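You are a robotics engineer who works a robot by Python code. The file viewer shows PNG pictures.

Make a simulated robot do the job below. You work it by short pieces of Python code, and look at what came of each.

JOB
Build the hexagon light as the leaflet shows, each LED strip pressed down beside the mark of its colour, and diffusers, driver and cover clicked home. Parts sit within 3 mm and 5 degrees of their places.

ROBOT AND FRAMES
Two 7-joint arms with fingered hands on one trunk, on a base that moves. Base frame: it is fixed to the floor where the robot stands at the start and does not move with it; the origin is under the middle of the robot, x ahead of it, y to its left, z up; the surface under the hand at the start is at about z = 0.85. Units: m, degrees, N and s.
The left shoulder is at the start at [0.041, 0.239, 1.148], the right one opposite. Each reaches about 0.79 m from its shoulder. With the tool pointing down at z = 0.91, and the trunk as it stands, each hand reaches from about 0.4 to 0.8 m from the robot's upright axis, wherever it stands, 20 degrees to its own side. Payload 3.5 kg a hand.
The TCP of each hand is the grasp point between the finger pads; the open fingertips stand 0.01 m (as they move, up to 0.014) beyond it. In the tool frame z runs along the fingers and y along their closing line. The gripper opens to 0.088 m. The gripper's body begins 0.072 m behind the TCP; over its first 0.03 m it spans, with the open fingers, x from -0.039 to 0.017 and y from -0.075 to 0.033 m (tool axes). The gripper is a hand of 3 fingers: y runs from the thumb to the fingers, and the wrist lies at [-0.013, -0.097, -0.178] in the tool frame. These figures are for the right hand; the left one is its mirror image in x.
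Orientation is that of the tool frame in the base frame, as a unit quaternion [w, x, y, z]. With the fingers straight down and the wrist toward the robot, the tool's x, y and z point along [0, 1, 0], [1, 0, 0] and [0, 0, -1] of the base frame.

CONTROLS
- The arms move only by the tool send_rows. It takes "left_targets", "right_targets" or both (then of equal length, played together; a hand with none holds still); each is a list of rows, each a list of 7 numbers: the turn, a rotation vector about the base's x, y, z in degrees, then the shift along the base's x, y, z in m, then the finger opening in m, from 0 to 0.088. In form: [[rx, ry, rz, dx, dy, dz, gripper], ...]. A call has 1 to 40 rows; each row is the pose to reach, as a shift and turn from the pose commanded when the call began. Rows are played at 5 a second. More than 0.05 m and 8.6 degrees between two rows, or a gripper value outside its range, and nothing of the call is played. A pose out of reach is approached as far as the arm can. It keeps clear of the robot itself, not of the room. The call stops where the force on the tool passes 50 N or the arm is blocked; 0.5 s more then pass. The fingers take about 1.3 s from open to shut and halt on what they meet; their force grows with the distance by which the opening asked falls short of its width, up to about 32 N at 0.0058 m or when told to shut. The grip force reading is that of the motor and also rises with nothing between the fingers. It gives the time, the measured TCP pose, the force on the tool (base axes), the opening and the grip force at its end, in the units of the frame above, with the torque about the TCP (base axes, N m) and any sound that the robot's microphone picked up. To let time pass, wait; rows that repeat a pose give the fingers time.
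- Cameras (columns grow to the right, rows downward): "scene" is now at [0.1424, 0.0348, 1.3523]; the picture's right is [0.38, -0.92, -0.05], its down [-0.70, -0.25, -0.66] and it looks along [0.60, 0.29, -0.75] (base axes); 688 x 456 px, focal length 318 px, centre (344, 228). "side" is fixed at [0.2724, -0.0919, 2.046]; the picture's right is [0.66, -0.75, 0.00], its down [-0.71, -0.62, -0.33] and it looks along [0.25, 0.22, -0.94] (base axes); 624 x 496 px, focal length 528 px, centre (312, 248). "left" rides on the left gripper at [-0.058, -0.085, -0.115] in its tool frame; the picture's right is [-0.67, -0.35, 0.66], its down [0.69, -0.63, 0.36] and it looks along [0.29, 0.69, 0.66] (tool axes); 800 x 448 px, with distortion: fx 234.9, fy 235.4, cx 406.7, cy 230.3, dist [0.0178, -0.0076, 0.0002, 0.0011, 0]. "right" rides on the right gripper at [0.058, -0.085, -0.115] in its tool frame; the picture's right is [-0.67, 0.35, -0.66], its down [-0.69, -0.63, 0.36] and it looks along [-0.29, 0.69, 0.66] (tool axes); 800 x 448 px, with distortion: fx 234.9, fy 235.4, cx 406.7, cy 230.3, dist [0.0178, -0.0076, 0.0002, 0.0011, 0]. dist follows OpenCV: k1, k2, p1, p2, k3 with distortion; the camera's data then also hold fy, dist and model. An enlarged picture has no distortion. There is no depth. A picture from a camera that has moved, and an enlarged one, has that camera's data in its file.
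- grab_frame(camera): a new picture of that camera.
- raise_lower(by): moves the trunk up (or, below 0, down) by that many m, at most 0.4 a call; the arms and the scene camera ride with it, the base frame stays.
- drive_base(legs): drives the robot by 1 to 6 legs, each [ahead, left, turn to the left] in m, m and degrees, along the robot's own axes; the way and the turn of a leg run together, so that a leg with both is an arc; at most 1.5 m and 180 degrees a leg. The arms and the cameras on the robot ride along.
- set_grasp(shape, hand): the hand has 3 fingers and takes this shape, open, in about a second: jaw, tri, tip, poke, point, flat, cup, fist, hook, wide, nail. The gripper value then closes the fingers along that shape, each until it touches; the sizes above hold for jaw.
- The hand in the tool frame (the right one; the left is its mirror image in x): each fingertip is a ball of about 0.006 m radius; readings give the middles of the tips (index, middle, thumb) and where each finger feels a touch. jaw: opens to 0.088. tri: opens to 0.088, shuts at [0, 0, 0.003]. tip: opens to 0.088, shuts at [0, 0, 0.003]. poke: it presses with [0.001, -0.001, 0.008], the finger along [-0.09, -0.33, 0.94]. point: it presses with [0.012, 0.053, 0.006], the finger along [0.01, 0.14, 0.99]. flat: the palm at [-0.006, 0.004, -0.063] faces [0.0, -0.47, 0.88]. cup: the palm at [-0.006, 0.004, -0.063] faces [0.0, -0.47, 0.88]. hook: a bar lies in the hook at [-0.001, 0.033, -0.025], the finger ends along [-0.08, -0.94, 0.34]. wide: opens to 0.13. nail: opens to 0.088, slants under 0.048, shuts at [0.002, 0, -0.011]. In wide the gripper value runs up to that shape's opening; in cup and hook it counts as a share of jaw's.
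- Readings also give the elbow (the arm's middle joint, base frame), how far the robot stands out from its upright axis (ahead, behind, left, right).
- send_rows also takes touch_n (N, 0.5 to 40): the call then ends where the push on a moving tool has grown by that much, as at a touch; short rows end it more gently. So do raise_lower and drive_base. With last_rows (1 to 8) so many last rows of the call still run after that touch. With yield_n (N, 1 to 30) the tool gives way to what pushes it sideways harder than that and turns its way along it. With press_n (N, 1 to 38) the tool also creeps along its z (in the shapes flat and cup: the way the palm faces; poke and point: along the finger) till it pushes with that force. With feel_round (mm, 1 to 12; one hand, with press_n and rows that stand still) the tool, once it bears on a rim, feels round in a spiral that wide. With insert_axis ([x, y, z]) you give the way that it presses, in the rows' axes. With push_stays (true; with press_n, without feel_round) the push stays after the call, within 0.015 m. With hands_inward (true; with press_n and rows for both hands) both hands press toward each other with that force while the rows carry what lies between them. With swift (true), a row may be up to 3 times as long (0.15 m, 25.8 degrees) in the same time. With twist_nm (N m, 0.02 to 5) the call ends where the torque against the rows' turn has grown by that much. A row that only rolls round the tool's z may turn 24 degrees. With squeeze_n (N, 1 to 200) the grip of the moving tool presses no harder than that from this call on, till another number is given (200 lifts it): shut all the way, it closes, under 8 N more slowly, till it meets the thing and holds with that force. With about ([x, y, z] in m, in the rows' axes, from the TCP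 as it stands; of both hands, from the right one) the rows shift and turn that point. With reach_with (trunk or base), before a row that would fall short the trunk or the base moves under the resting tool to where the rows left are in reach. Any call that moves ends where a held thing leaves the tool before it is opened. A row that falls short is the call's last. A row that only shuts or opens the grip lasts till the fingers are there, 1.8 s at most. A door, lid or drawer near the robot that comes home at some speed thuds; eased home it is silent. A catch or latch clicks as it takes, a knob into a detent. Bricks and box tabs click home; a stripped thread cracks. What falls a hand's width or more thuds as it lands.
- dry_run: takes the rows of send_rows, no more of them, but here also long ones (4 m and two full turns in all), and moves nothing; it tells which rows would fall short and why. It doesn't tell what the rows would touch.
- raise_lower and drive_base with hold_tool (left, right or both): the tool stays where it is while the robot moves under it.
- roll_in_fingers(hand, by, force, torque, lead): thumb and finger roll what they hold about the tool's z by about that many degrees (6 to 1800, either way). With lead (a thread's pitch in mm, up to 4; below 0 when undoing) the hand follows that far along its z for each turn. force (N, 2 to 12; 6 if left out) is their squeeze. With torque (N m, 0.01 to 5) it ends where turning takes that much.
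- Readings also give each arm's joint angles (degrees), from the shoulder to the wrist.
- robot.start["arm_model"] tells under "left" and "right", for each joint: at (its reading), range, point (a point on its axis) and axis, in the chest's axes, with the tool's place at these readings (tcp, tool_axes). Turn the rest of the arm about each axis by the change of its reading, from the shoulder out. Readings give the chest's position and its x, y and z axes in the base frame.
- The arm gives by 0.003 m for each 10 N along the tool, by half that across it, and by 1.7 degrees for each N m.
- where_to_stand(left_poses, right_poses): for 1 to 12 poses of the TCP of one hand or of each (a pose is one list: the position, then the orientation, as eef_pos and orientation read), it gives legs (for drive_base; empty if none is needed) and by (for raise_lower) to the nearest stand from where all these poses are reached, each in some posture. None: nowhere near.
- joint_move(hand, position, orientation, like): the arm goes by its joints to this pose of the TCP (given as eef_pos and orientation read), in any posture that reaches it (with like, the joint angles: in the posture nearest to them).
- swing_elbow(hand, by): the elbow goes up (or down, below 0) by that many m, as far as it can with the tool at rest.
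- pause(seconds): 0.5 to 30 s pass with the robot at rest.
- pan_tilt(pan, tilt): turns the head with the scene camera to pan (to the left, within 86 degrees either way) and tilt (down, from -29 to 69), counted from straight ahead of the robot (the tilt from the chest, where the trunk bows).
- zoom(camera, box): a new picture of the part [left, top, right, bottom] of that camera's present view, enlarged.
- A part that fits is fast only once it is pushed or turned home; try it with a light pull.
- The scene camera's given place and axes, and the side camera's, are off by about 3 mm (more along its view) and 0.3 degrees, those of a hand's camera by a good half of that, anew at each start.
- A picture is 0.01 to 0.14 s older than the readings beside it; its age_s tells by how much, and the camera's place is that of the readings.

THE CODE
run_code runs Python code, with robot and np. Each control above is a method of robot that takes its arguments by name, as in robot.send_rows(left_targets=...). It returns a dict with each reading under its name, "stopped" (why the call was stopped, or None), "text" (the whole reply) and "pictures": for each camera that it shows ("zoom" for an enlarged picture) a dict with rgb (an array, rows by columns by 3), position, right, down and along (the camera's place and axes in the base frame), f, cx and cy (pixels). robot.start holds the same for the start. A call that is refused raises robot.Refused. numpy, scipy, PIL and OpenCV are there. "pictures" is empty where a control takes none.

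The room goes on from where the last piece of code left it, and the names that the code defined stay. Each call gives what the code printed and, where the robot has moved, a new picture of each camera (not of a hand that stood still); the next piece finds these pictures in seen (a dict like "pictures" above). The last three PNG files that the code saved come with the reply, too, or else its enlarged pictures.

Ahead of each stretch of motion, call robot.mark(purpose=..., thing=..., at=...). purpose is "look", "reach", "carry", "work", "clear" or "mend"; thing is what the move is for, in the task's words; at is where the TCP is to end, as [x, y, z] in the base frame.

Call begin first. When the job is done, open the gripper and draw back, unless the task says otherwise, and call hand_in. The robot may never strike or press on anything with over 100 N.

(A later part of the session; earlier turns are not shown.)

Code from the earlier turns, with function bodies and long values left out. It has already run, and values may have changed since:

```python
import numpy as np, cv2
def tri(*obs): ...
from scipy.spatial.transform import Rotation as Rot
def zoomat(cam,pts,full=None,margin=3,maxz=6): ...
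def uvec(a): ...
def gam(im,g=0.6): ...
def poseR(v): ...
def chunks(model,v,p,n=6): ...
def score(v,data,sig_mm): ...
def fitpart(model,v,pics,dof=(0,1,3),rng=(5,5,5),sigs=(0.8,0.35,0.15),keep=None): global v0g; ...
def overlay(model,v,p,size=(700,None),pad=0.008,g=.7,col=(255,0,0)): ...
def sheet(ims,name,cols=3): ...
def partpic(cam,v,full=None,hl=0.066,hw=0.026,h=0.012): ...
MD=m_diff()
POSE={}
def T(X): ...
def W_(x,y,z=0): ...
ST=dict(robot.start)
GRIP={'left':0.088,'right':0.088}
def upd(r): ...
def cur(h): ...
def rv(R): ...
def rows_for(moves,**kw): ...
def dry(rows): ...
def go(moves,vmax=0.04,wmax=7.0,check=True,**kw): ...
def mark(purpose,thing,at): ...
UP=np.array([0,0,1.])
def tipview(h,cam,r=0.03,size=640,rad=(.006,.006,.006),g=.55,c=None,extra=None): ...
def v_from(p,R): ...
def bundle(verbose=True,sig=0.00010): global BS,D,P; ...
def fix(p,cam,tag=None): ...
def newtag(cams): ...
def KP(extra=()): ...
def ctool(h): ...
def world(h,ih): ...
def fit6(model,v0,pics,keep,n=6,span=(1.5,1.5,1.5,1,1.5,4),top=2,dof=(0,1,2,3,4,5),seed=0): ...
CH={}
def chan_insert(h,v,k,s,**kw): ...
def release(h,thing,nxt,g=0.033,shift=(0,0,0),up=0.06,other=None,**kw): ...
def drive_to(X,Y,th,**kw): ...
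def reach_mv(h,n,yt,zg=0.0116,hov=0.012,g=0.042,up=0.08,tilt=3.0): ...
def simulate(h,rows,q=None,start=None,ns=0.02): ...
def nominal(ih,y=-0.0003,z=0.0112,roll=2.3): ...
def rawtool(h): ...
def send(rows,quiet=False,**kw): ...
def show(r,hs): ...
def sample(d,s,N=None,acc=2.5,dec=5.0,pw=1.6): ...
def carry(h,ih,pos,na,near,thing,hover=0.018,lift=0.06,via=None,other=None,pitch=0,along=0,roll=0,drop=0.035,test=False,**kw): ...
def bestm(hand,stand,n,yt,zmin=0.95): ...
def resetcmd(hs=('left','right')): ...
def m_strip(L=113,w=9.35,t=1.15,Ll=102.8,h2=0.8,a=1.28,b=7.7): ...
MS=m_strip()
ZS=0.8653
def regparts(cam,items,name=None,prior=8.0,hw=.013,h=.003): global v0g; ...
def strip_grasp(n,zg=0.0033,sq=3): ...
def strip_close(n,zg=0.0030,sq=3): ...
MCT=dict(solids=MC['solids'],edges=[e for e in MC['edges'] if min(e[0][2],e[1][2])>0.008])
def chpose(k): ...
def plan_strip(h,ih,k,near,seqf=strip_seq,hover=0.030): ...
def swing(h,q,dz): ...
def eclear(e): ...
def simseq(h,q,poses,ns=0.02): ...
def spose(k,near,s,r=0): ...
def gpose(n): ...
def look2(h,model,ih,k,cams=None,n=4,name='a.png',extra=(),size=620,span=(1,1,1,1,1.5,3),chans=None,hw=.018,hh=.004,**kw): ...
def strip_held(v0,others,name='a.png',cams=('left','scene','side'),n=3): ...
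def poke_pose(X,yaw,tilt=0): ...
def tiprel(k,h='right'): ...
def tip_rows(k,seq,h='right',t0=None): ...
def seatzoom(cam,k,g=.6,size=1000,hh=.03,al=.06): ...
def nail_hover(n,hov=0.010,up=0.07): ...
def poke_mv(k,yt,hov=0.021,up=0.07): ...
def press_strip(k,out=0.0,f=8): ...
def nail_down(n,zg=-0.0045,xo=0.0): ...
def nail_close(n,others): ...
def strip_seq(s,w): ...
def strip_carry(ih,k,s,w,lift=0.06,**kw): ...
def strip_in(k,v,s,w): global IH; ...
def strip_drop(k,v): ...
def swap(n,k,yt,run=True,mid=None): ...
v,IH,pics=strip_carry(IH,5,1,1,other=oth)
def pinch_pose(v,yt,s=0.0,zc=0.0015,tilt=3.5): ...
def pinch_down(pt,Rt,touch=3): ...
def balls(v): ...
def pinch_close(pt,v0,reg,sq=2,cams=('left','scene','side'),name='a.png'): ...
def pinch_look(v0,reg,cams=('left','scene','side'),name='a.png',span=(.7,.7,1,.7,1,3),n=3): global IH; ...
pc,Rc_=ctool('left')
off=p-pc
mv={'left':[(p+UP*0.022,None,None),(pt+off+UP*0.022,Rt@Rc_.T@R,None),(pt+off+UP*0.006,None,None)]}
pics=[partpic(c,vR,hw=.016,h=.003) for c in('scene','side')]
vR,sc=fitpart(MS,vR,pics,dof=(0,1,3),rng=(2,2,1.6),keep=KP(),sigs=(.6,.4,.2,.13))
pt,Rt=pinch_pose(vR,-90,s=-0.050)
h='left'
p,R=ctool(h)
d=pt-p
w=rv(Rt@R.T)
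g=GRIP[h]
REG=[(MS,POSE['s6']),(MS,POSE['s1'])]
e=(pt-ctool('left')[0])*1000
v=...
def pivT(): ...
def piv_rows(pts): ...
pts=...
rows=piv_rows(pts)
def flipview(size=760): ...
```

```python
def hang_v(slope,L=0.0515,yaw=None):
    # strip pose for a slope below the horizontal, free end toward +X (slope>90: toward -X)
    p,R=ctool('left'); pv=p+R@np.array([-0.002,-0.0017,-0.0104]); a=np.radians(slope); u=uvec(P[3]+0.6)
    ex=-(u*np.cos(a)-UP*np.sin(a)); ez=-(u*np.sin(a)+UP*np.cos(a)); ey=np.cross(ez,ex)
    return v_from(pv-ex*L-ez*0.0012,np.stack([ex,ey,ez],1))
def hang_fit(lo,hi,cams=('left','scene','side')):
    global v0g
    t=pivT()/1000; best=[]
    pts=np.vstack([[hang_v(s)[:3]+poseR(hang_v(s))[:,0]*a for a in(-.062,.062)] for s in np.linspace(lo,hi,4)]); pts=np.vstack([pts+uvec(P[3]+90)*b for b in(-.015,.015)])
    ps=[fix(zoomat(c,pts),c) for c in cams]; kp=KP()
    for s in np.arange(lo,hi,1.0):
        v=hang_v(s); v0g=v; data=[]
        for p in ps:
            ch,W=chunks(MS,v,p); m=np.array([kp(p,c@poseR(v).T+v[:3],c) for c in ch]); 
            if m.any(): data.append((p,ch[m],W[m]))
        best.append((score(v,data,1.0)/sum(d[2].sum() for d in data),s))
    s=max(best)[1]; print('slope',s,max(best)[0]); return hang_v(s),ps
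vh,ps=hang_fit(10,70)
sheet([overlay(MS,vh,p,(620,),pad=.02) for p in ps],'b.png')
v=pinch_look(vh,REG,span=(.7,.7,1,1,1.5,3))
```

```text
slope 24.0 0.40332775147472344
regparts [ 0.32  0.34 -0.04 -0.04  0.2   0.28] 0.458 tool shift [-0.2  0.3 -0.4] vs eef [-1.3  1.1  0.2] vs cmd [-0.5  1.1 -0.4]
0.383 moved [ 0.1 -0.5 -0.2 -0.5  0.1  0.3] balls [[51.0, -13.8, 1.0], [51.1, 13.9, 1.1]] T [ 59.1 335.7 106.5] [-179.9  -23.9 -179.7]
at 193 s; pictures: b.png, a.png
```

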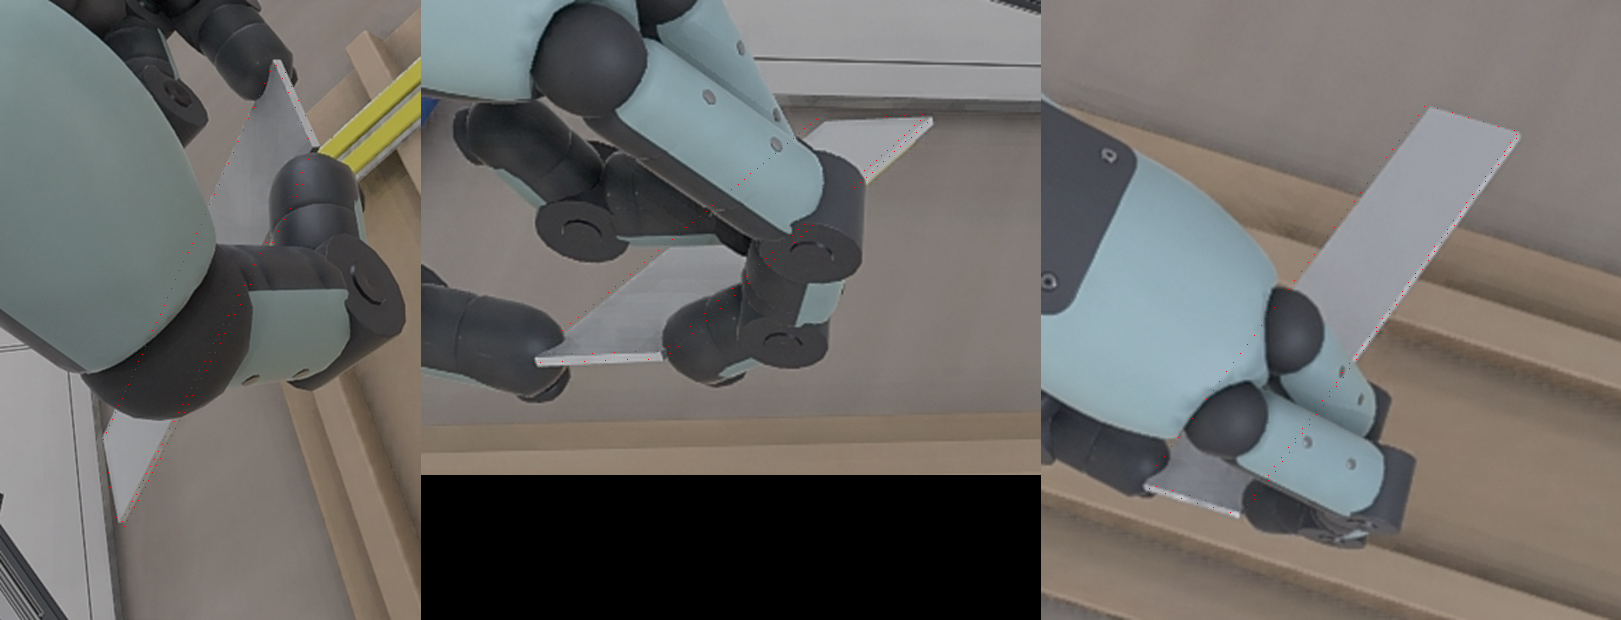

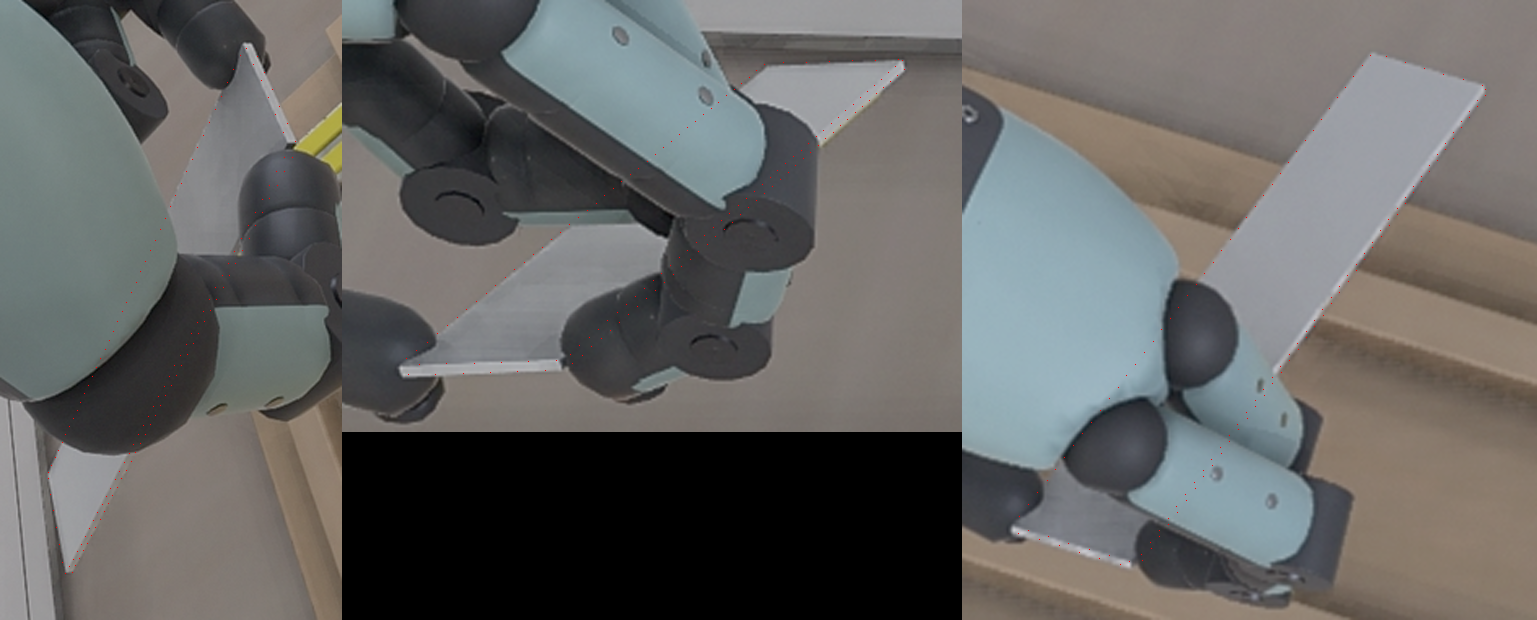

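```python
PV=np.array([-0.002,-0.0017,-0.0104])
def piv_rows(pts):
    # (X, z of the pinch in mm, added tilt about table Y)
    t0=pivT(); p,R=ctool('left'); a=R@PV; out=[]
    for x,z,t in pts:
        w=uvec(P[3]+90)*t; dR=Rot.from_rotvec(np.radians(w)).as_matrix()
        out.append(np.r_[w,uvec(P[3])*(x-t0[0])/1000+UP*(z-t0[2])/1000+a-dR@a,0.0])
    return np.array(out)
for tl in(25,32,38):
    f=np.array([.06,.2,.36,.52,.68,.82,.93,1]); rows=piv_rows([(12-27*x,126.5-9*x**2,tl*x) for x in f]); o=simulate('left',rows)
    print(tl,dry({'left':rows})[:22],[round(x[2]) for x in o],o[-1][0].round(),o[-1][3].round(2))
    rows=piv_rows([(-15,117,tl),(35,115,tl),(90,100,tl),(115,60,tl),(119,16,tl)]); o=simulate('left',rows)
    print('  ',dry({'left':rows})[:22],[round(x[2]) for x in o],o[-1][0].round(),o[-1][3].round(2))
```

```text
25 every row is in reach
 [19, 16, 13, 10, 7, 4, 2, 1] [  46.   74.  -31.   82.  163. -113.  -15.] [-0.2   0.54  0.25]
   left hand would fall s [0, 0, 0, 0, 0] [  89.   33.  -28.    2.  125. -129.  -62.] [-0.09  0.29  0.31]
32 left hand would fall s [19, 15, 11, 7, 3, 0, 0, 0] [  46.   69.  -27.   76.  164. -126.   -3.] [-0.19  0.52  0.23]
   left hand would fall s [0, 0, 1, 0, 23] [  61.   36.   51.   27.   64. -141.  -31.] [-0.13  0.4   0.19]
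38 left hand would fall s [18, 14, 9, 4, 0, 0, 0, 0] [  48.   66.  -27.   70.  164. -135.    6.] [-0.18  0.51  0.22]
   left hand would fall s [0, 0, 0, 0, 8] [  63.   33.   60.   26.   74. -156.  -10.] [-0.13  0.38  0.18]
at 193 s; pictures: scene, side
```

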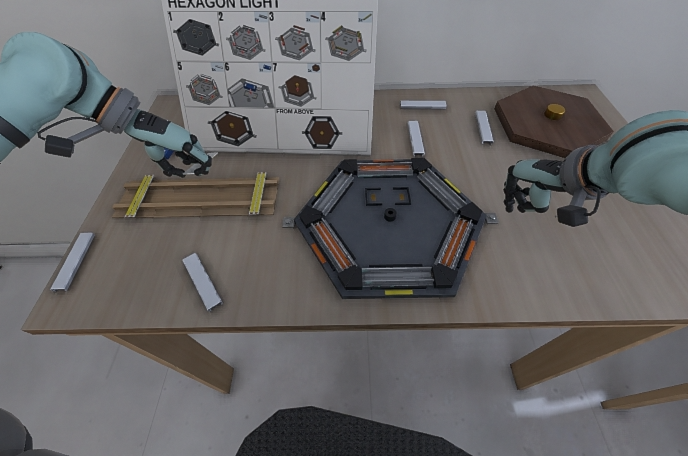

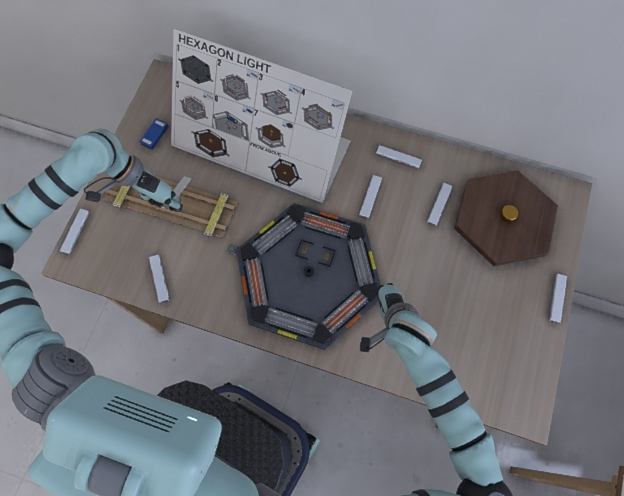

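```python
r=upd(robot.pause(seconds=5)); print(ST['time_s'],ST['left_width'],ST['left_finger_force'],r.get('left_touch'))
regparts('left',REG,hw=.02,h=.01)
vh,ps=hang_fit(35,85)
v=pinch_look(vh,REG,span=(.7,.7,1,1,1.5,3))
```

```text
197.9 0.014 2.1 [[-0.0019, 0.0068, -0.0099], None, [-0.0012, -0.0104, -0.0112]]
regparts [ 0.12  0.13 -0.36 -0.15  0.29  0.02] 0.46 tool shift [-0.3  0.4 -0.1] vs eef [-1.5  1.2  0.4] vs cmd [-0.7  1.2 -0.2]
slope 57.0 0.26853193922312946
regparts [ 0.21  0.23 -0.32 -0.07  0.21 -0.01] 0.46 tool shift [-0.3  0.4 -0.1] vs eef [-1.4  1.3  0.4] vs cmd [-0.7  1.2 -0.3]
0.164 moved [ 0.5 -1.  -0.4  0.9  0.9 -2.7] balls [[51.9, -12.1, -0.5], [51.4, 15.6, 0.5]] T [ 40.7 334.9  83.4] [-178.5  -56.1 -182.7]
at 198 s; pictures: scene, side, a.png
```

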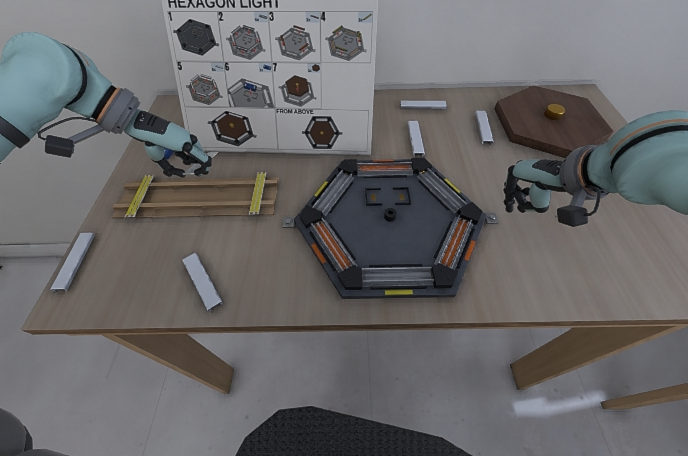

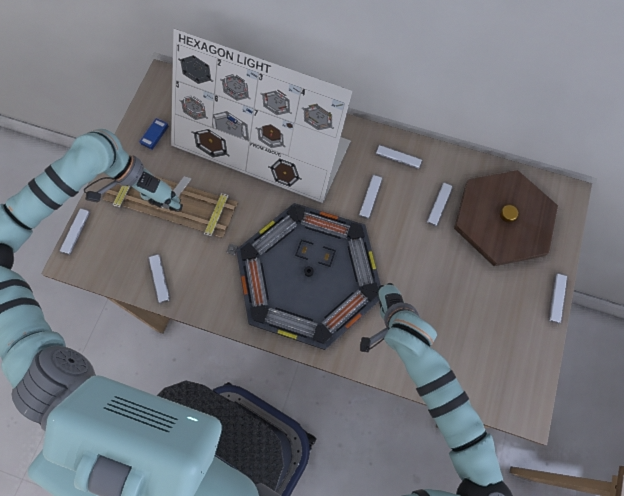

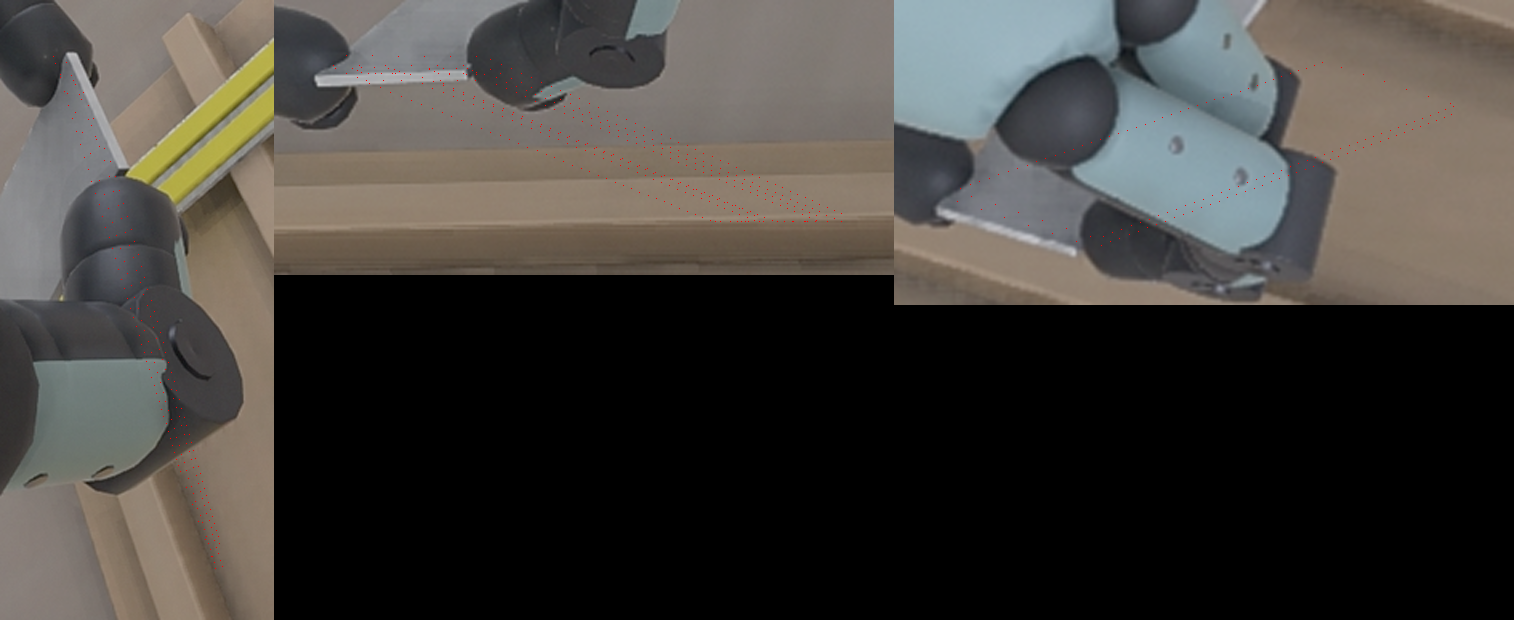

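```python
f=np.array([.1,.3,.55,.8,.95,1]); rows=piv_rows([(12-27*x,126.5,0) for x in f]); print(dry({'left':rows})[:22])
mark('mend','yellow LED strip',cur('left')[0]+rows[-1,3:6])
r=send({'left':rows},squeeze_n=1)
regparts('left',REG,hw=.02,h=.01); print(pivT())
vh,ps=hang_fit(15,92)
sheet([overlay(MS,vh,p,(620,),pad=.02) for p in ps],'a.png')
```

```text
every row is in reach

  [left] cam-cmd [-1.   1.1 -1.5] eef-cmd [ 0.3  1.9 -1.4] rot [ 0.12 -0.16 -0.3 ]
left: t=199.5 p=[0.399  0.4532 0.9663] yaw=-66.4 tilt=[-3.3 -1.4] F=[0.7, 0.0, -0.2] w=0.0148 f=1.1 q=[29, 82, -14, 101, 144, -88, -33] elbT=[-0.26  0.57  0.26]
  stopped:  {'left_touch': [[-0.0022, 0.0076, -0.0094], None, [-0.0011, -0.011, -0.0111]]}
regparts [-0.18  0.37 -0.02 -0.32 -0.32  0.36] 0.464 tool shift [0.5 0.5 0.1] vs eef [-0.9 -0.3 -0.1] vs cmd [-0.5  1.6 -1.5]
[-14.7 336.  125.4]
code116:12: UserWarning: Gimbal lock detected. Setting third angle to zero since it is not possible to uniquely determine all angles.
  v=hang_v(s); v0g=v; data=[]
slope 31.0 0.31892311587347505
at 200 s; pictures: scene, left, side, a.png
```

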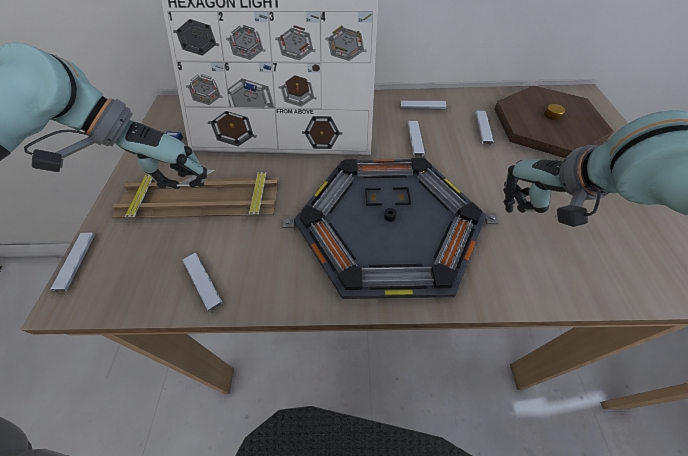

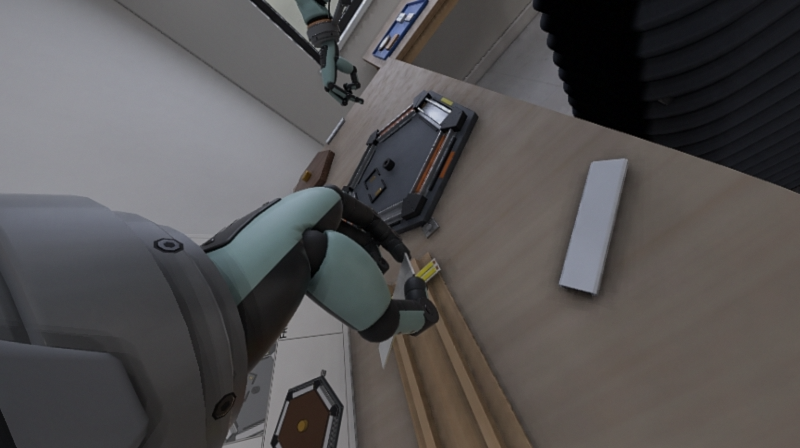

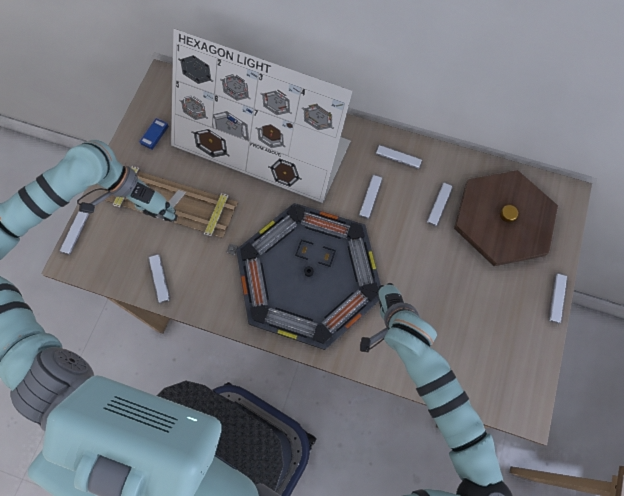

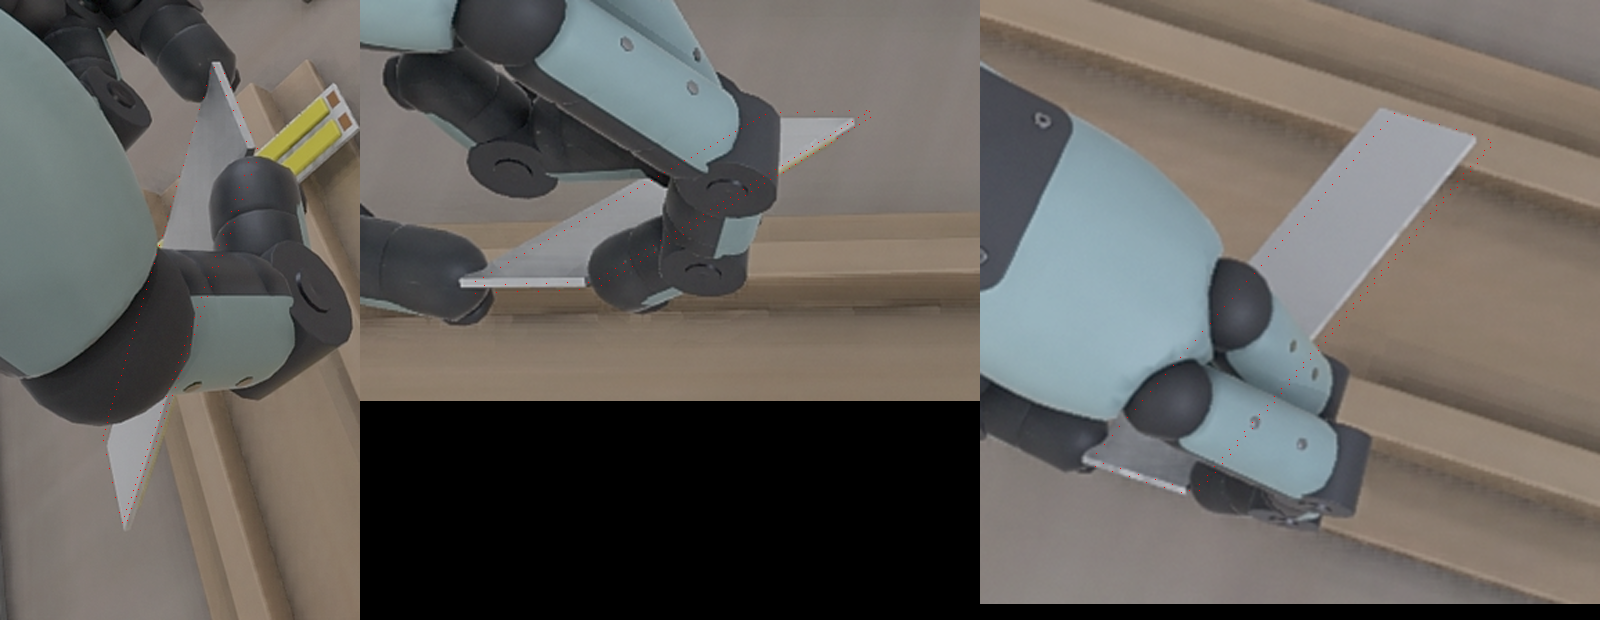

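```python
v=pinch_look(vh,REG,span=(.7,1.2,1,1.5,1.5,3),name='b.png')
def endB(v): 
    R=poseR(v); return np.array([T(v[:3]+R@[-0.0565,y,0])*1000 for y in(-.0093,.0093)])
B=endB(v); t0=pivT(); print(B,t0)
dx,dz=30-B[:,0].mean(),8.5-B[:,2].mean(); print(dx,dz)
p,R=cur('left'); e=p+uvec(P[3])*dx/1000+UP*dz/1000
mv={'left':[(e+UP*0.035-uvec(P[3])*0.002,None,None),(e,None,None)]}; rows=rows_for(mv,vmax=0.025); o=simulate('left',rows['left']); print(len(o),[round(x[2]) for x in o],o[-1][0].round(),o[-1][3].round(2))
mark('mend','yellow LED strip',e)
r=go(mv,vmax=0.025,squeeze_n=2)
vh=world('left',IH); v=pinch_look(vh,REG,span=(.7,1.2,1,1.5,1.5,3)); print(endB(v),pivT())
```

```text
regparts [-0.31  0.34 -0.09 -0.33 -0.2   0.4 ] 0.464 tool shift [0.5 0.5 0.2] vs eef [-0.9 -0.3  0. ] vs cmd [-0.5  1.6 -1.4]
0.288 moved [ 0.8  1.4  1.4  2.2 -2.2 -4.3] balls [[52.1, -13.2, 4.1], [51.6, 14.1, 5.8]] T [ 31.3 337.4 101.3] [-177.2  -33.2 -184.3]
[[ 78.6 330.5  69.8]
 [ 78.4 349.   70.9]] [-14.7 336.  125.5]
-48.5 -61.849999999999994
8 [20, 21, 23, 25, 27, 28, 28, 28] [ 11.  80.  -7. 109. 136. -78. -39.] [-0.3   0.59  0.23]
  [left] cam-cmd [-0.4  1.8  0.7] eef-cmd [0.9 0.8 0.5] rot [ 0.15 -0.22 -0.37]
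left: t=201.3 p=[0.3548 0.4333 0.9063] yaw=-66.4 tilt=[-3.3 -1.5] F=[-2.2, -1.2, 3.0] w=0.0132 f=2.2 q=[11, 80, -7, 110, 136, -78, -39] elbT=[-0.3   0.59  0.24]
  stopped:  {'left_touch': [[-0.0022, 0.0083, -0.0086], None, [-0.0029, -0.0117, -0.0108]]}
Traceback (most recent call last):
  File "code120", line 10, in <module>
    vh=world('left',IH); v=pinch_look(vh,REG,span=(.7,1.2,1,1.5,1.5,3)); print(endB(v),pivT())
                           ~~~~~~~~~~^^^^^^^^^^^^^^^^^^^^^^^^^^^^^^^^^^
  File "code111", line 8, in pinch_look
    regparts('left',reg,hw=.02,h=.01)
    ~~~~~~~~^^^^^^^^^^^^^^^^^^^^^^^^^
  File "code70", line 28, in regparts
    for s in(1.0,.45): r=minimize(f,x,args=(s,),method='Nelder-Mead',options=dict(initial_simplex=x+np.vstack([np.zeros(6),np.eye(6)*s]),xatol=.02,fatol=.01)); x=r.x
                         ~~~~~~~~^^^^^^^^^^^^^^^^^^^^^^^^^^^^^^^^^^^^^^^^^^^^^^^^^^^^^^^^^^^^^^^^^^^^^^^^^^^^^^^^^^^^^^^^^^^^^^^^^^^^^^^^^^^^^^^^^^^^^^^^^^^^^
  File "code70", line 21, in f
    d=x*np.r_[[.001]*3,[.004]*3]; t,R=corr_pose(data[0][0]['raw'],D[cam]+d); S=0
                                                ~~~~^^^
IndexError: list index out of range
at 201 s; pictures: scene, left, side, b.png
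```

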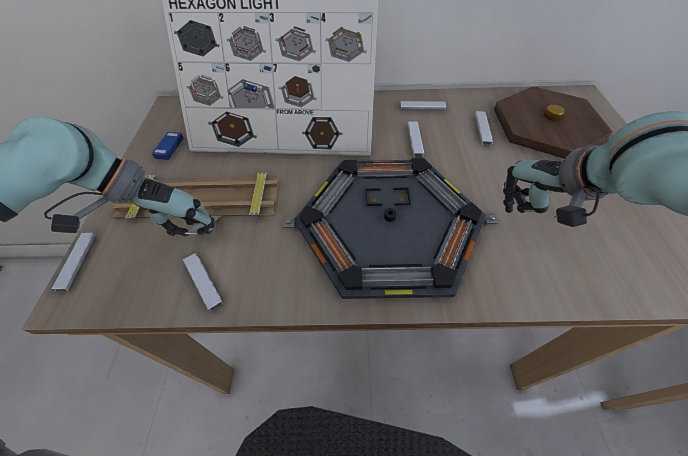

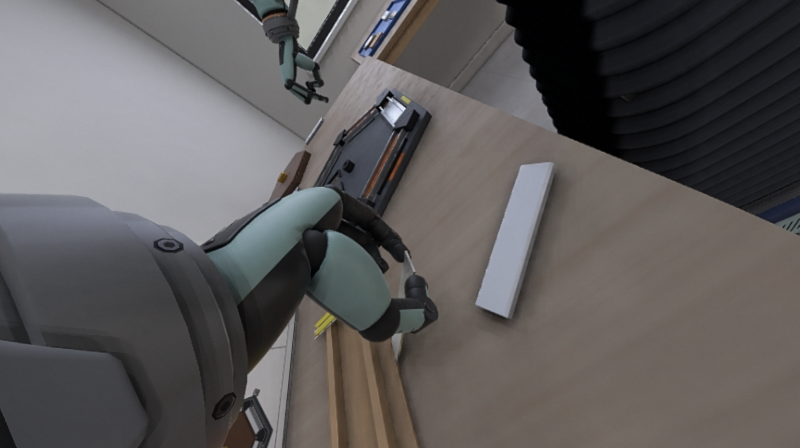

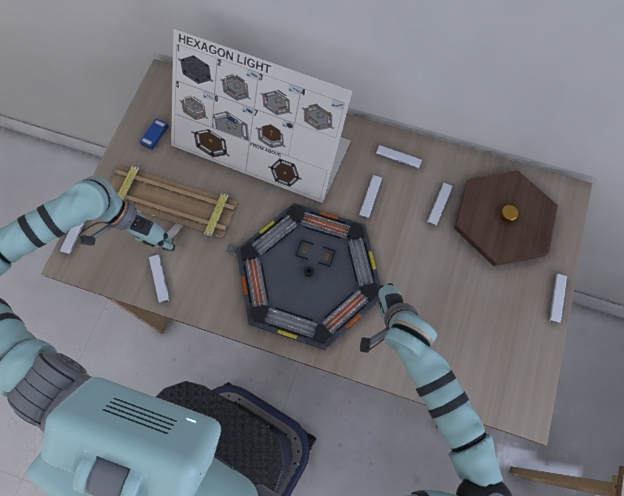

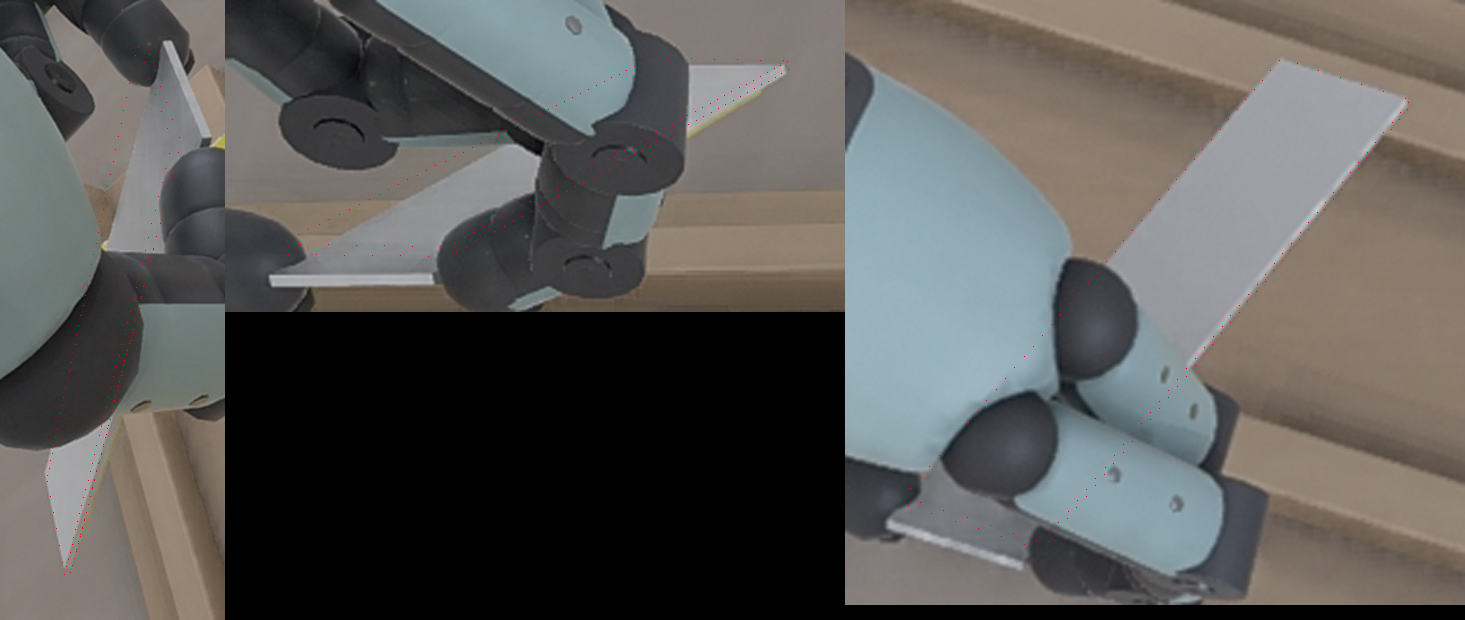

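```python
newtag(['left']); print(pivT())
pts=np.array([W_(x,y,z) for x in(-0.075,0.05) for y in(0.315,0.36) for z in(0,0.07)])
ps=[fix(zoomat(c,pts),c) for c in('scene','side','left')]
sheet([cv2.resize(gam(p['rgb'],.7),None,fx=1.3,fy=1.3,interpolation=cv2.INTER_CUBIC) for p in ps],'a.png',2)
```

```text
[-63.  336.1  65.7]
at 201 s; pictures: a.png
```

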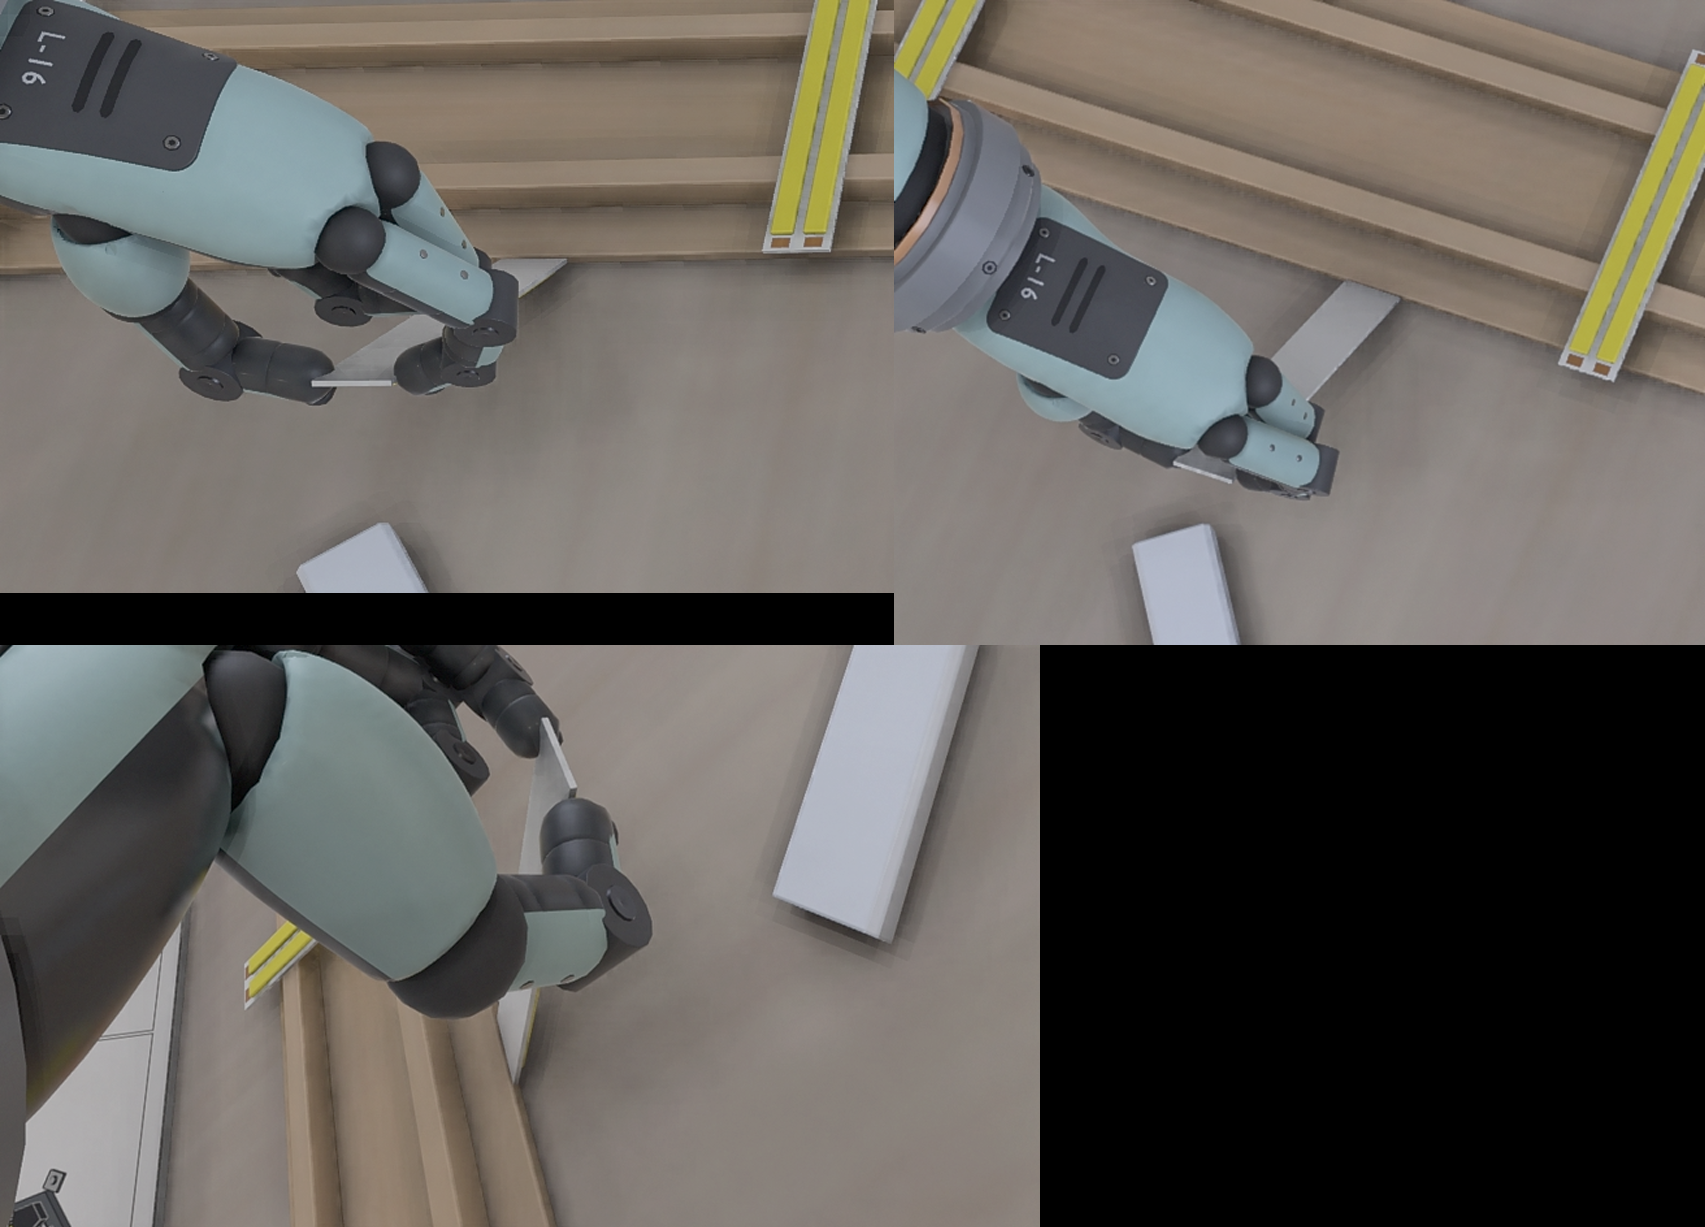

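```python
regparts('left',[(MD,POSE['d5']),(MCT,CH[2]),(MCT,CH[3])],hw=.02,h=.012); print(pivT())
vh=hang_v(37.3,L=0.0495); pics=[partpic(c,vh,hw=.016,h=.003) for c in('left','scene','side')]
v,sc=fit6(MS,vh,pics,KP(),n=6,span=(1,1,1,1,1,2)); print(sc,balls(v),endB(v),v[3:]-[P[3],0,0])
sheet([overlay(MS,v,p,(760,)) for p in pics],'a.png')
k=1.3; A1=tri((ps[0],313/k,382/k),(ps[1],(1175-894)/k,462/k)); A2=tri((ps[0],391/k,382/k),(ps[1],(1231-894)/k,481/k),(ps[2],544/k,(718-645)/k))
B2=tri((ps[0],567/k,260/k),(ps[1],(1400-894)/k,297/k))
for X,e in(A1,A2,B2): print((T(X)*1000).round(1),(np.array(e)*1000).round(1))
```

```text
regparts [ 0.49  0.49 -0.94  0.8  -0.01 -0.22] 0.419 tool shift [-0.9  0.5  0.2] vs eef [-2.1  1.4  0.4] vs cmd [-1.3  2.2  0.8]
[-63.6 336.9  65.9]
0.4242231120783742 [[48.9, -12.6, 0.2], [48.8, 16.1, 1.8]] [[ 20.3 328.3   1.9]
 [ 20.3 346.9   2.4]] [-178.6974  -37.6749 -182.0323]
[-69.1 344.8  71.1] [0. 0.]
[-69.1 326.9  70.7] [0.2 0.2 0.3]
[ 20.6 328.7   1.5] [0.2 0.2]
at 201 s; pictures: a.png
```

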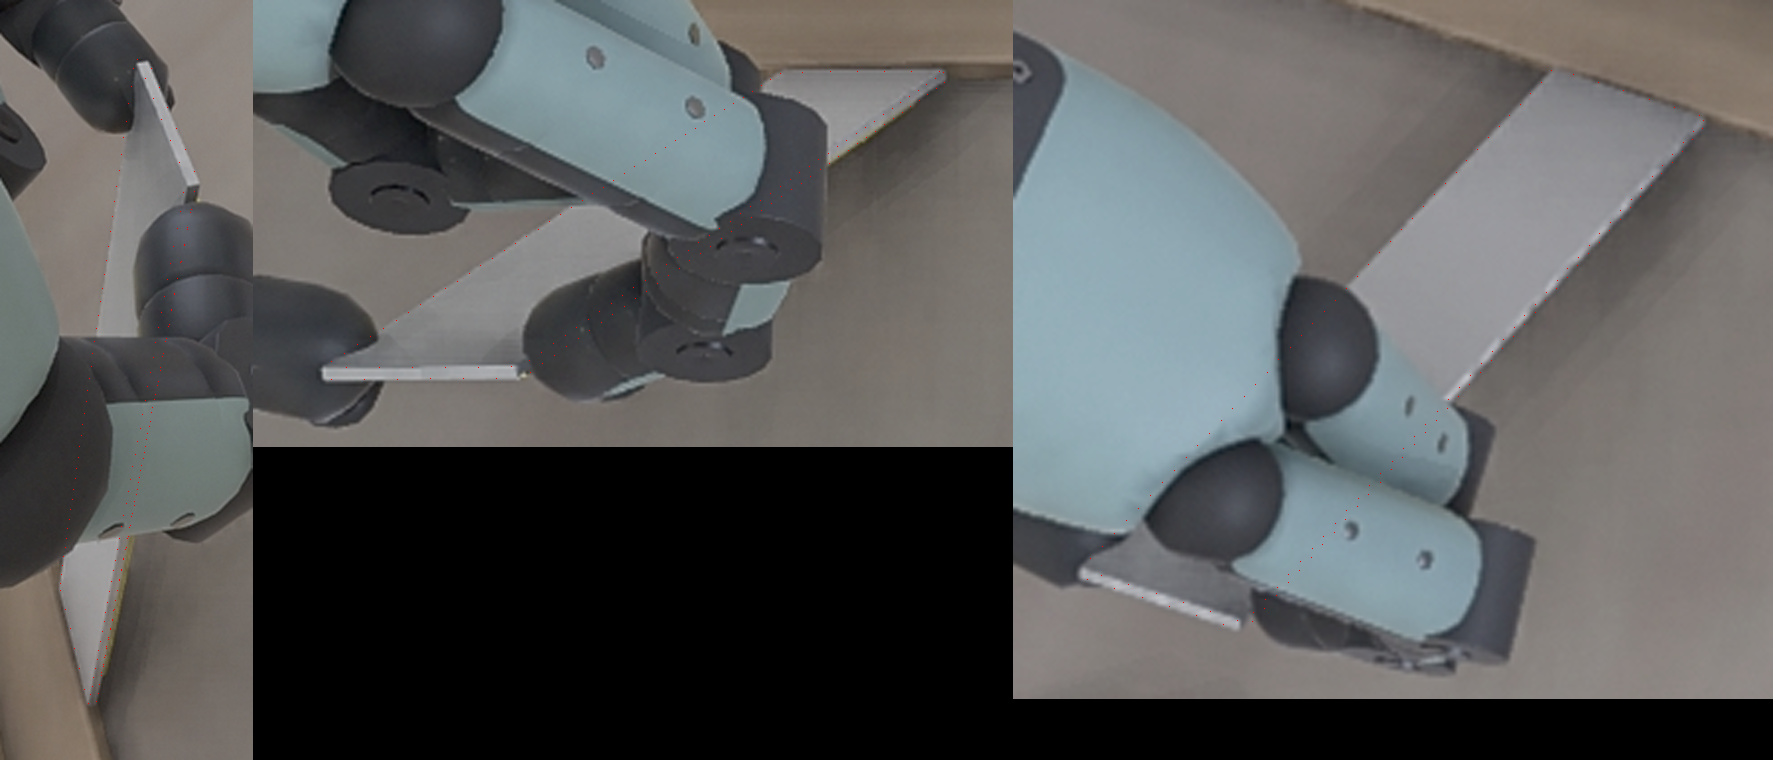

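```python
Rr_=106.2; off=np.array([-0.8,0.6])   # the arm was sprung back by about 1 mm
pts=[(19.8-Rr_*np.cos(np.radians(s)),1.6+Rr_*np.sin(np.radians(s))) for s in(39,42,46.5,51.5,56.5,61.5,66.5,71.5,76.5,81)]
pts+=[(11,110.5),(19,112.7),(27,113.4),(33,113.5),(36,113.5)]
rows=piv_rows([(x+off[0],z+off[1],0) for x,z in pts]); print(rows[:2].round(4),dry({'left':rows})[:22]); o=simulate('left',rows); print([round(x[2]) for x in o])
mark('mend','yellow LED strip',cur('left')[0]+rows[-1,3:6])
r=send({'left':rows})
regparts('left',REG,hw=.02,h=.01); print(pivT())
pts=np.array([W_(x,y,z) for x in(0.0,0.07) for y in(0.315,0.36) for z in(0,0.125)])
ps=[fix(zoomat(c,pts),c) for c in('scene','side','left')]
sheet([cv2.resize(gam(p['rgb'],.7),None,fx=1.3,fy=1.3,interpolation=cv2.INTER_CUBIC) for p in ps],'a.png',2)
```

```text
[[-0.      0.      0.      0.0001  0.      0.0031  0.    ]
 [-0.      0.      0.      0.0034  0.0014  0.0074  0.    ]] every row is in reach

[28, 27, 27, 26, 25, 24, 24, 24, 23, 23, 23, 23, 23, 23, 23]
  [left] cam-cmd [-0.4 -0.1  0.5] eef-cmd [ 0.4  0.1 -0.5] rot [-0.13 -0.02 -0.07]
left: t=204.8 p=[0.4441 0.4706 0.9551] yaw=-65.8 tilt=[-3.4 -1.3] F=[-0.3, -0.9, 0.5] w=0.0039 f=0.1 q=[39, 74, -20, 88, 142, -94, -34] elbT=[-0.22  0.55  0.24]
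  stopped: stopped in row 15 (left hand): the held thing left the tool; the commanded pose is now the measured one {}
regparts [ 0.67  0.6  -0.67 -0.66  0.74  0.95] 0.453 tool shift [-0.8  1.3 -0.6] vs eef [-1.7  1.   0.3] vs cmd [-1.2  1.1 -0.2]
[ 33.4 336.  114.6]
at 205 s; pictures: scene, left, side, a.png
```

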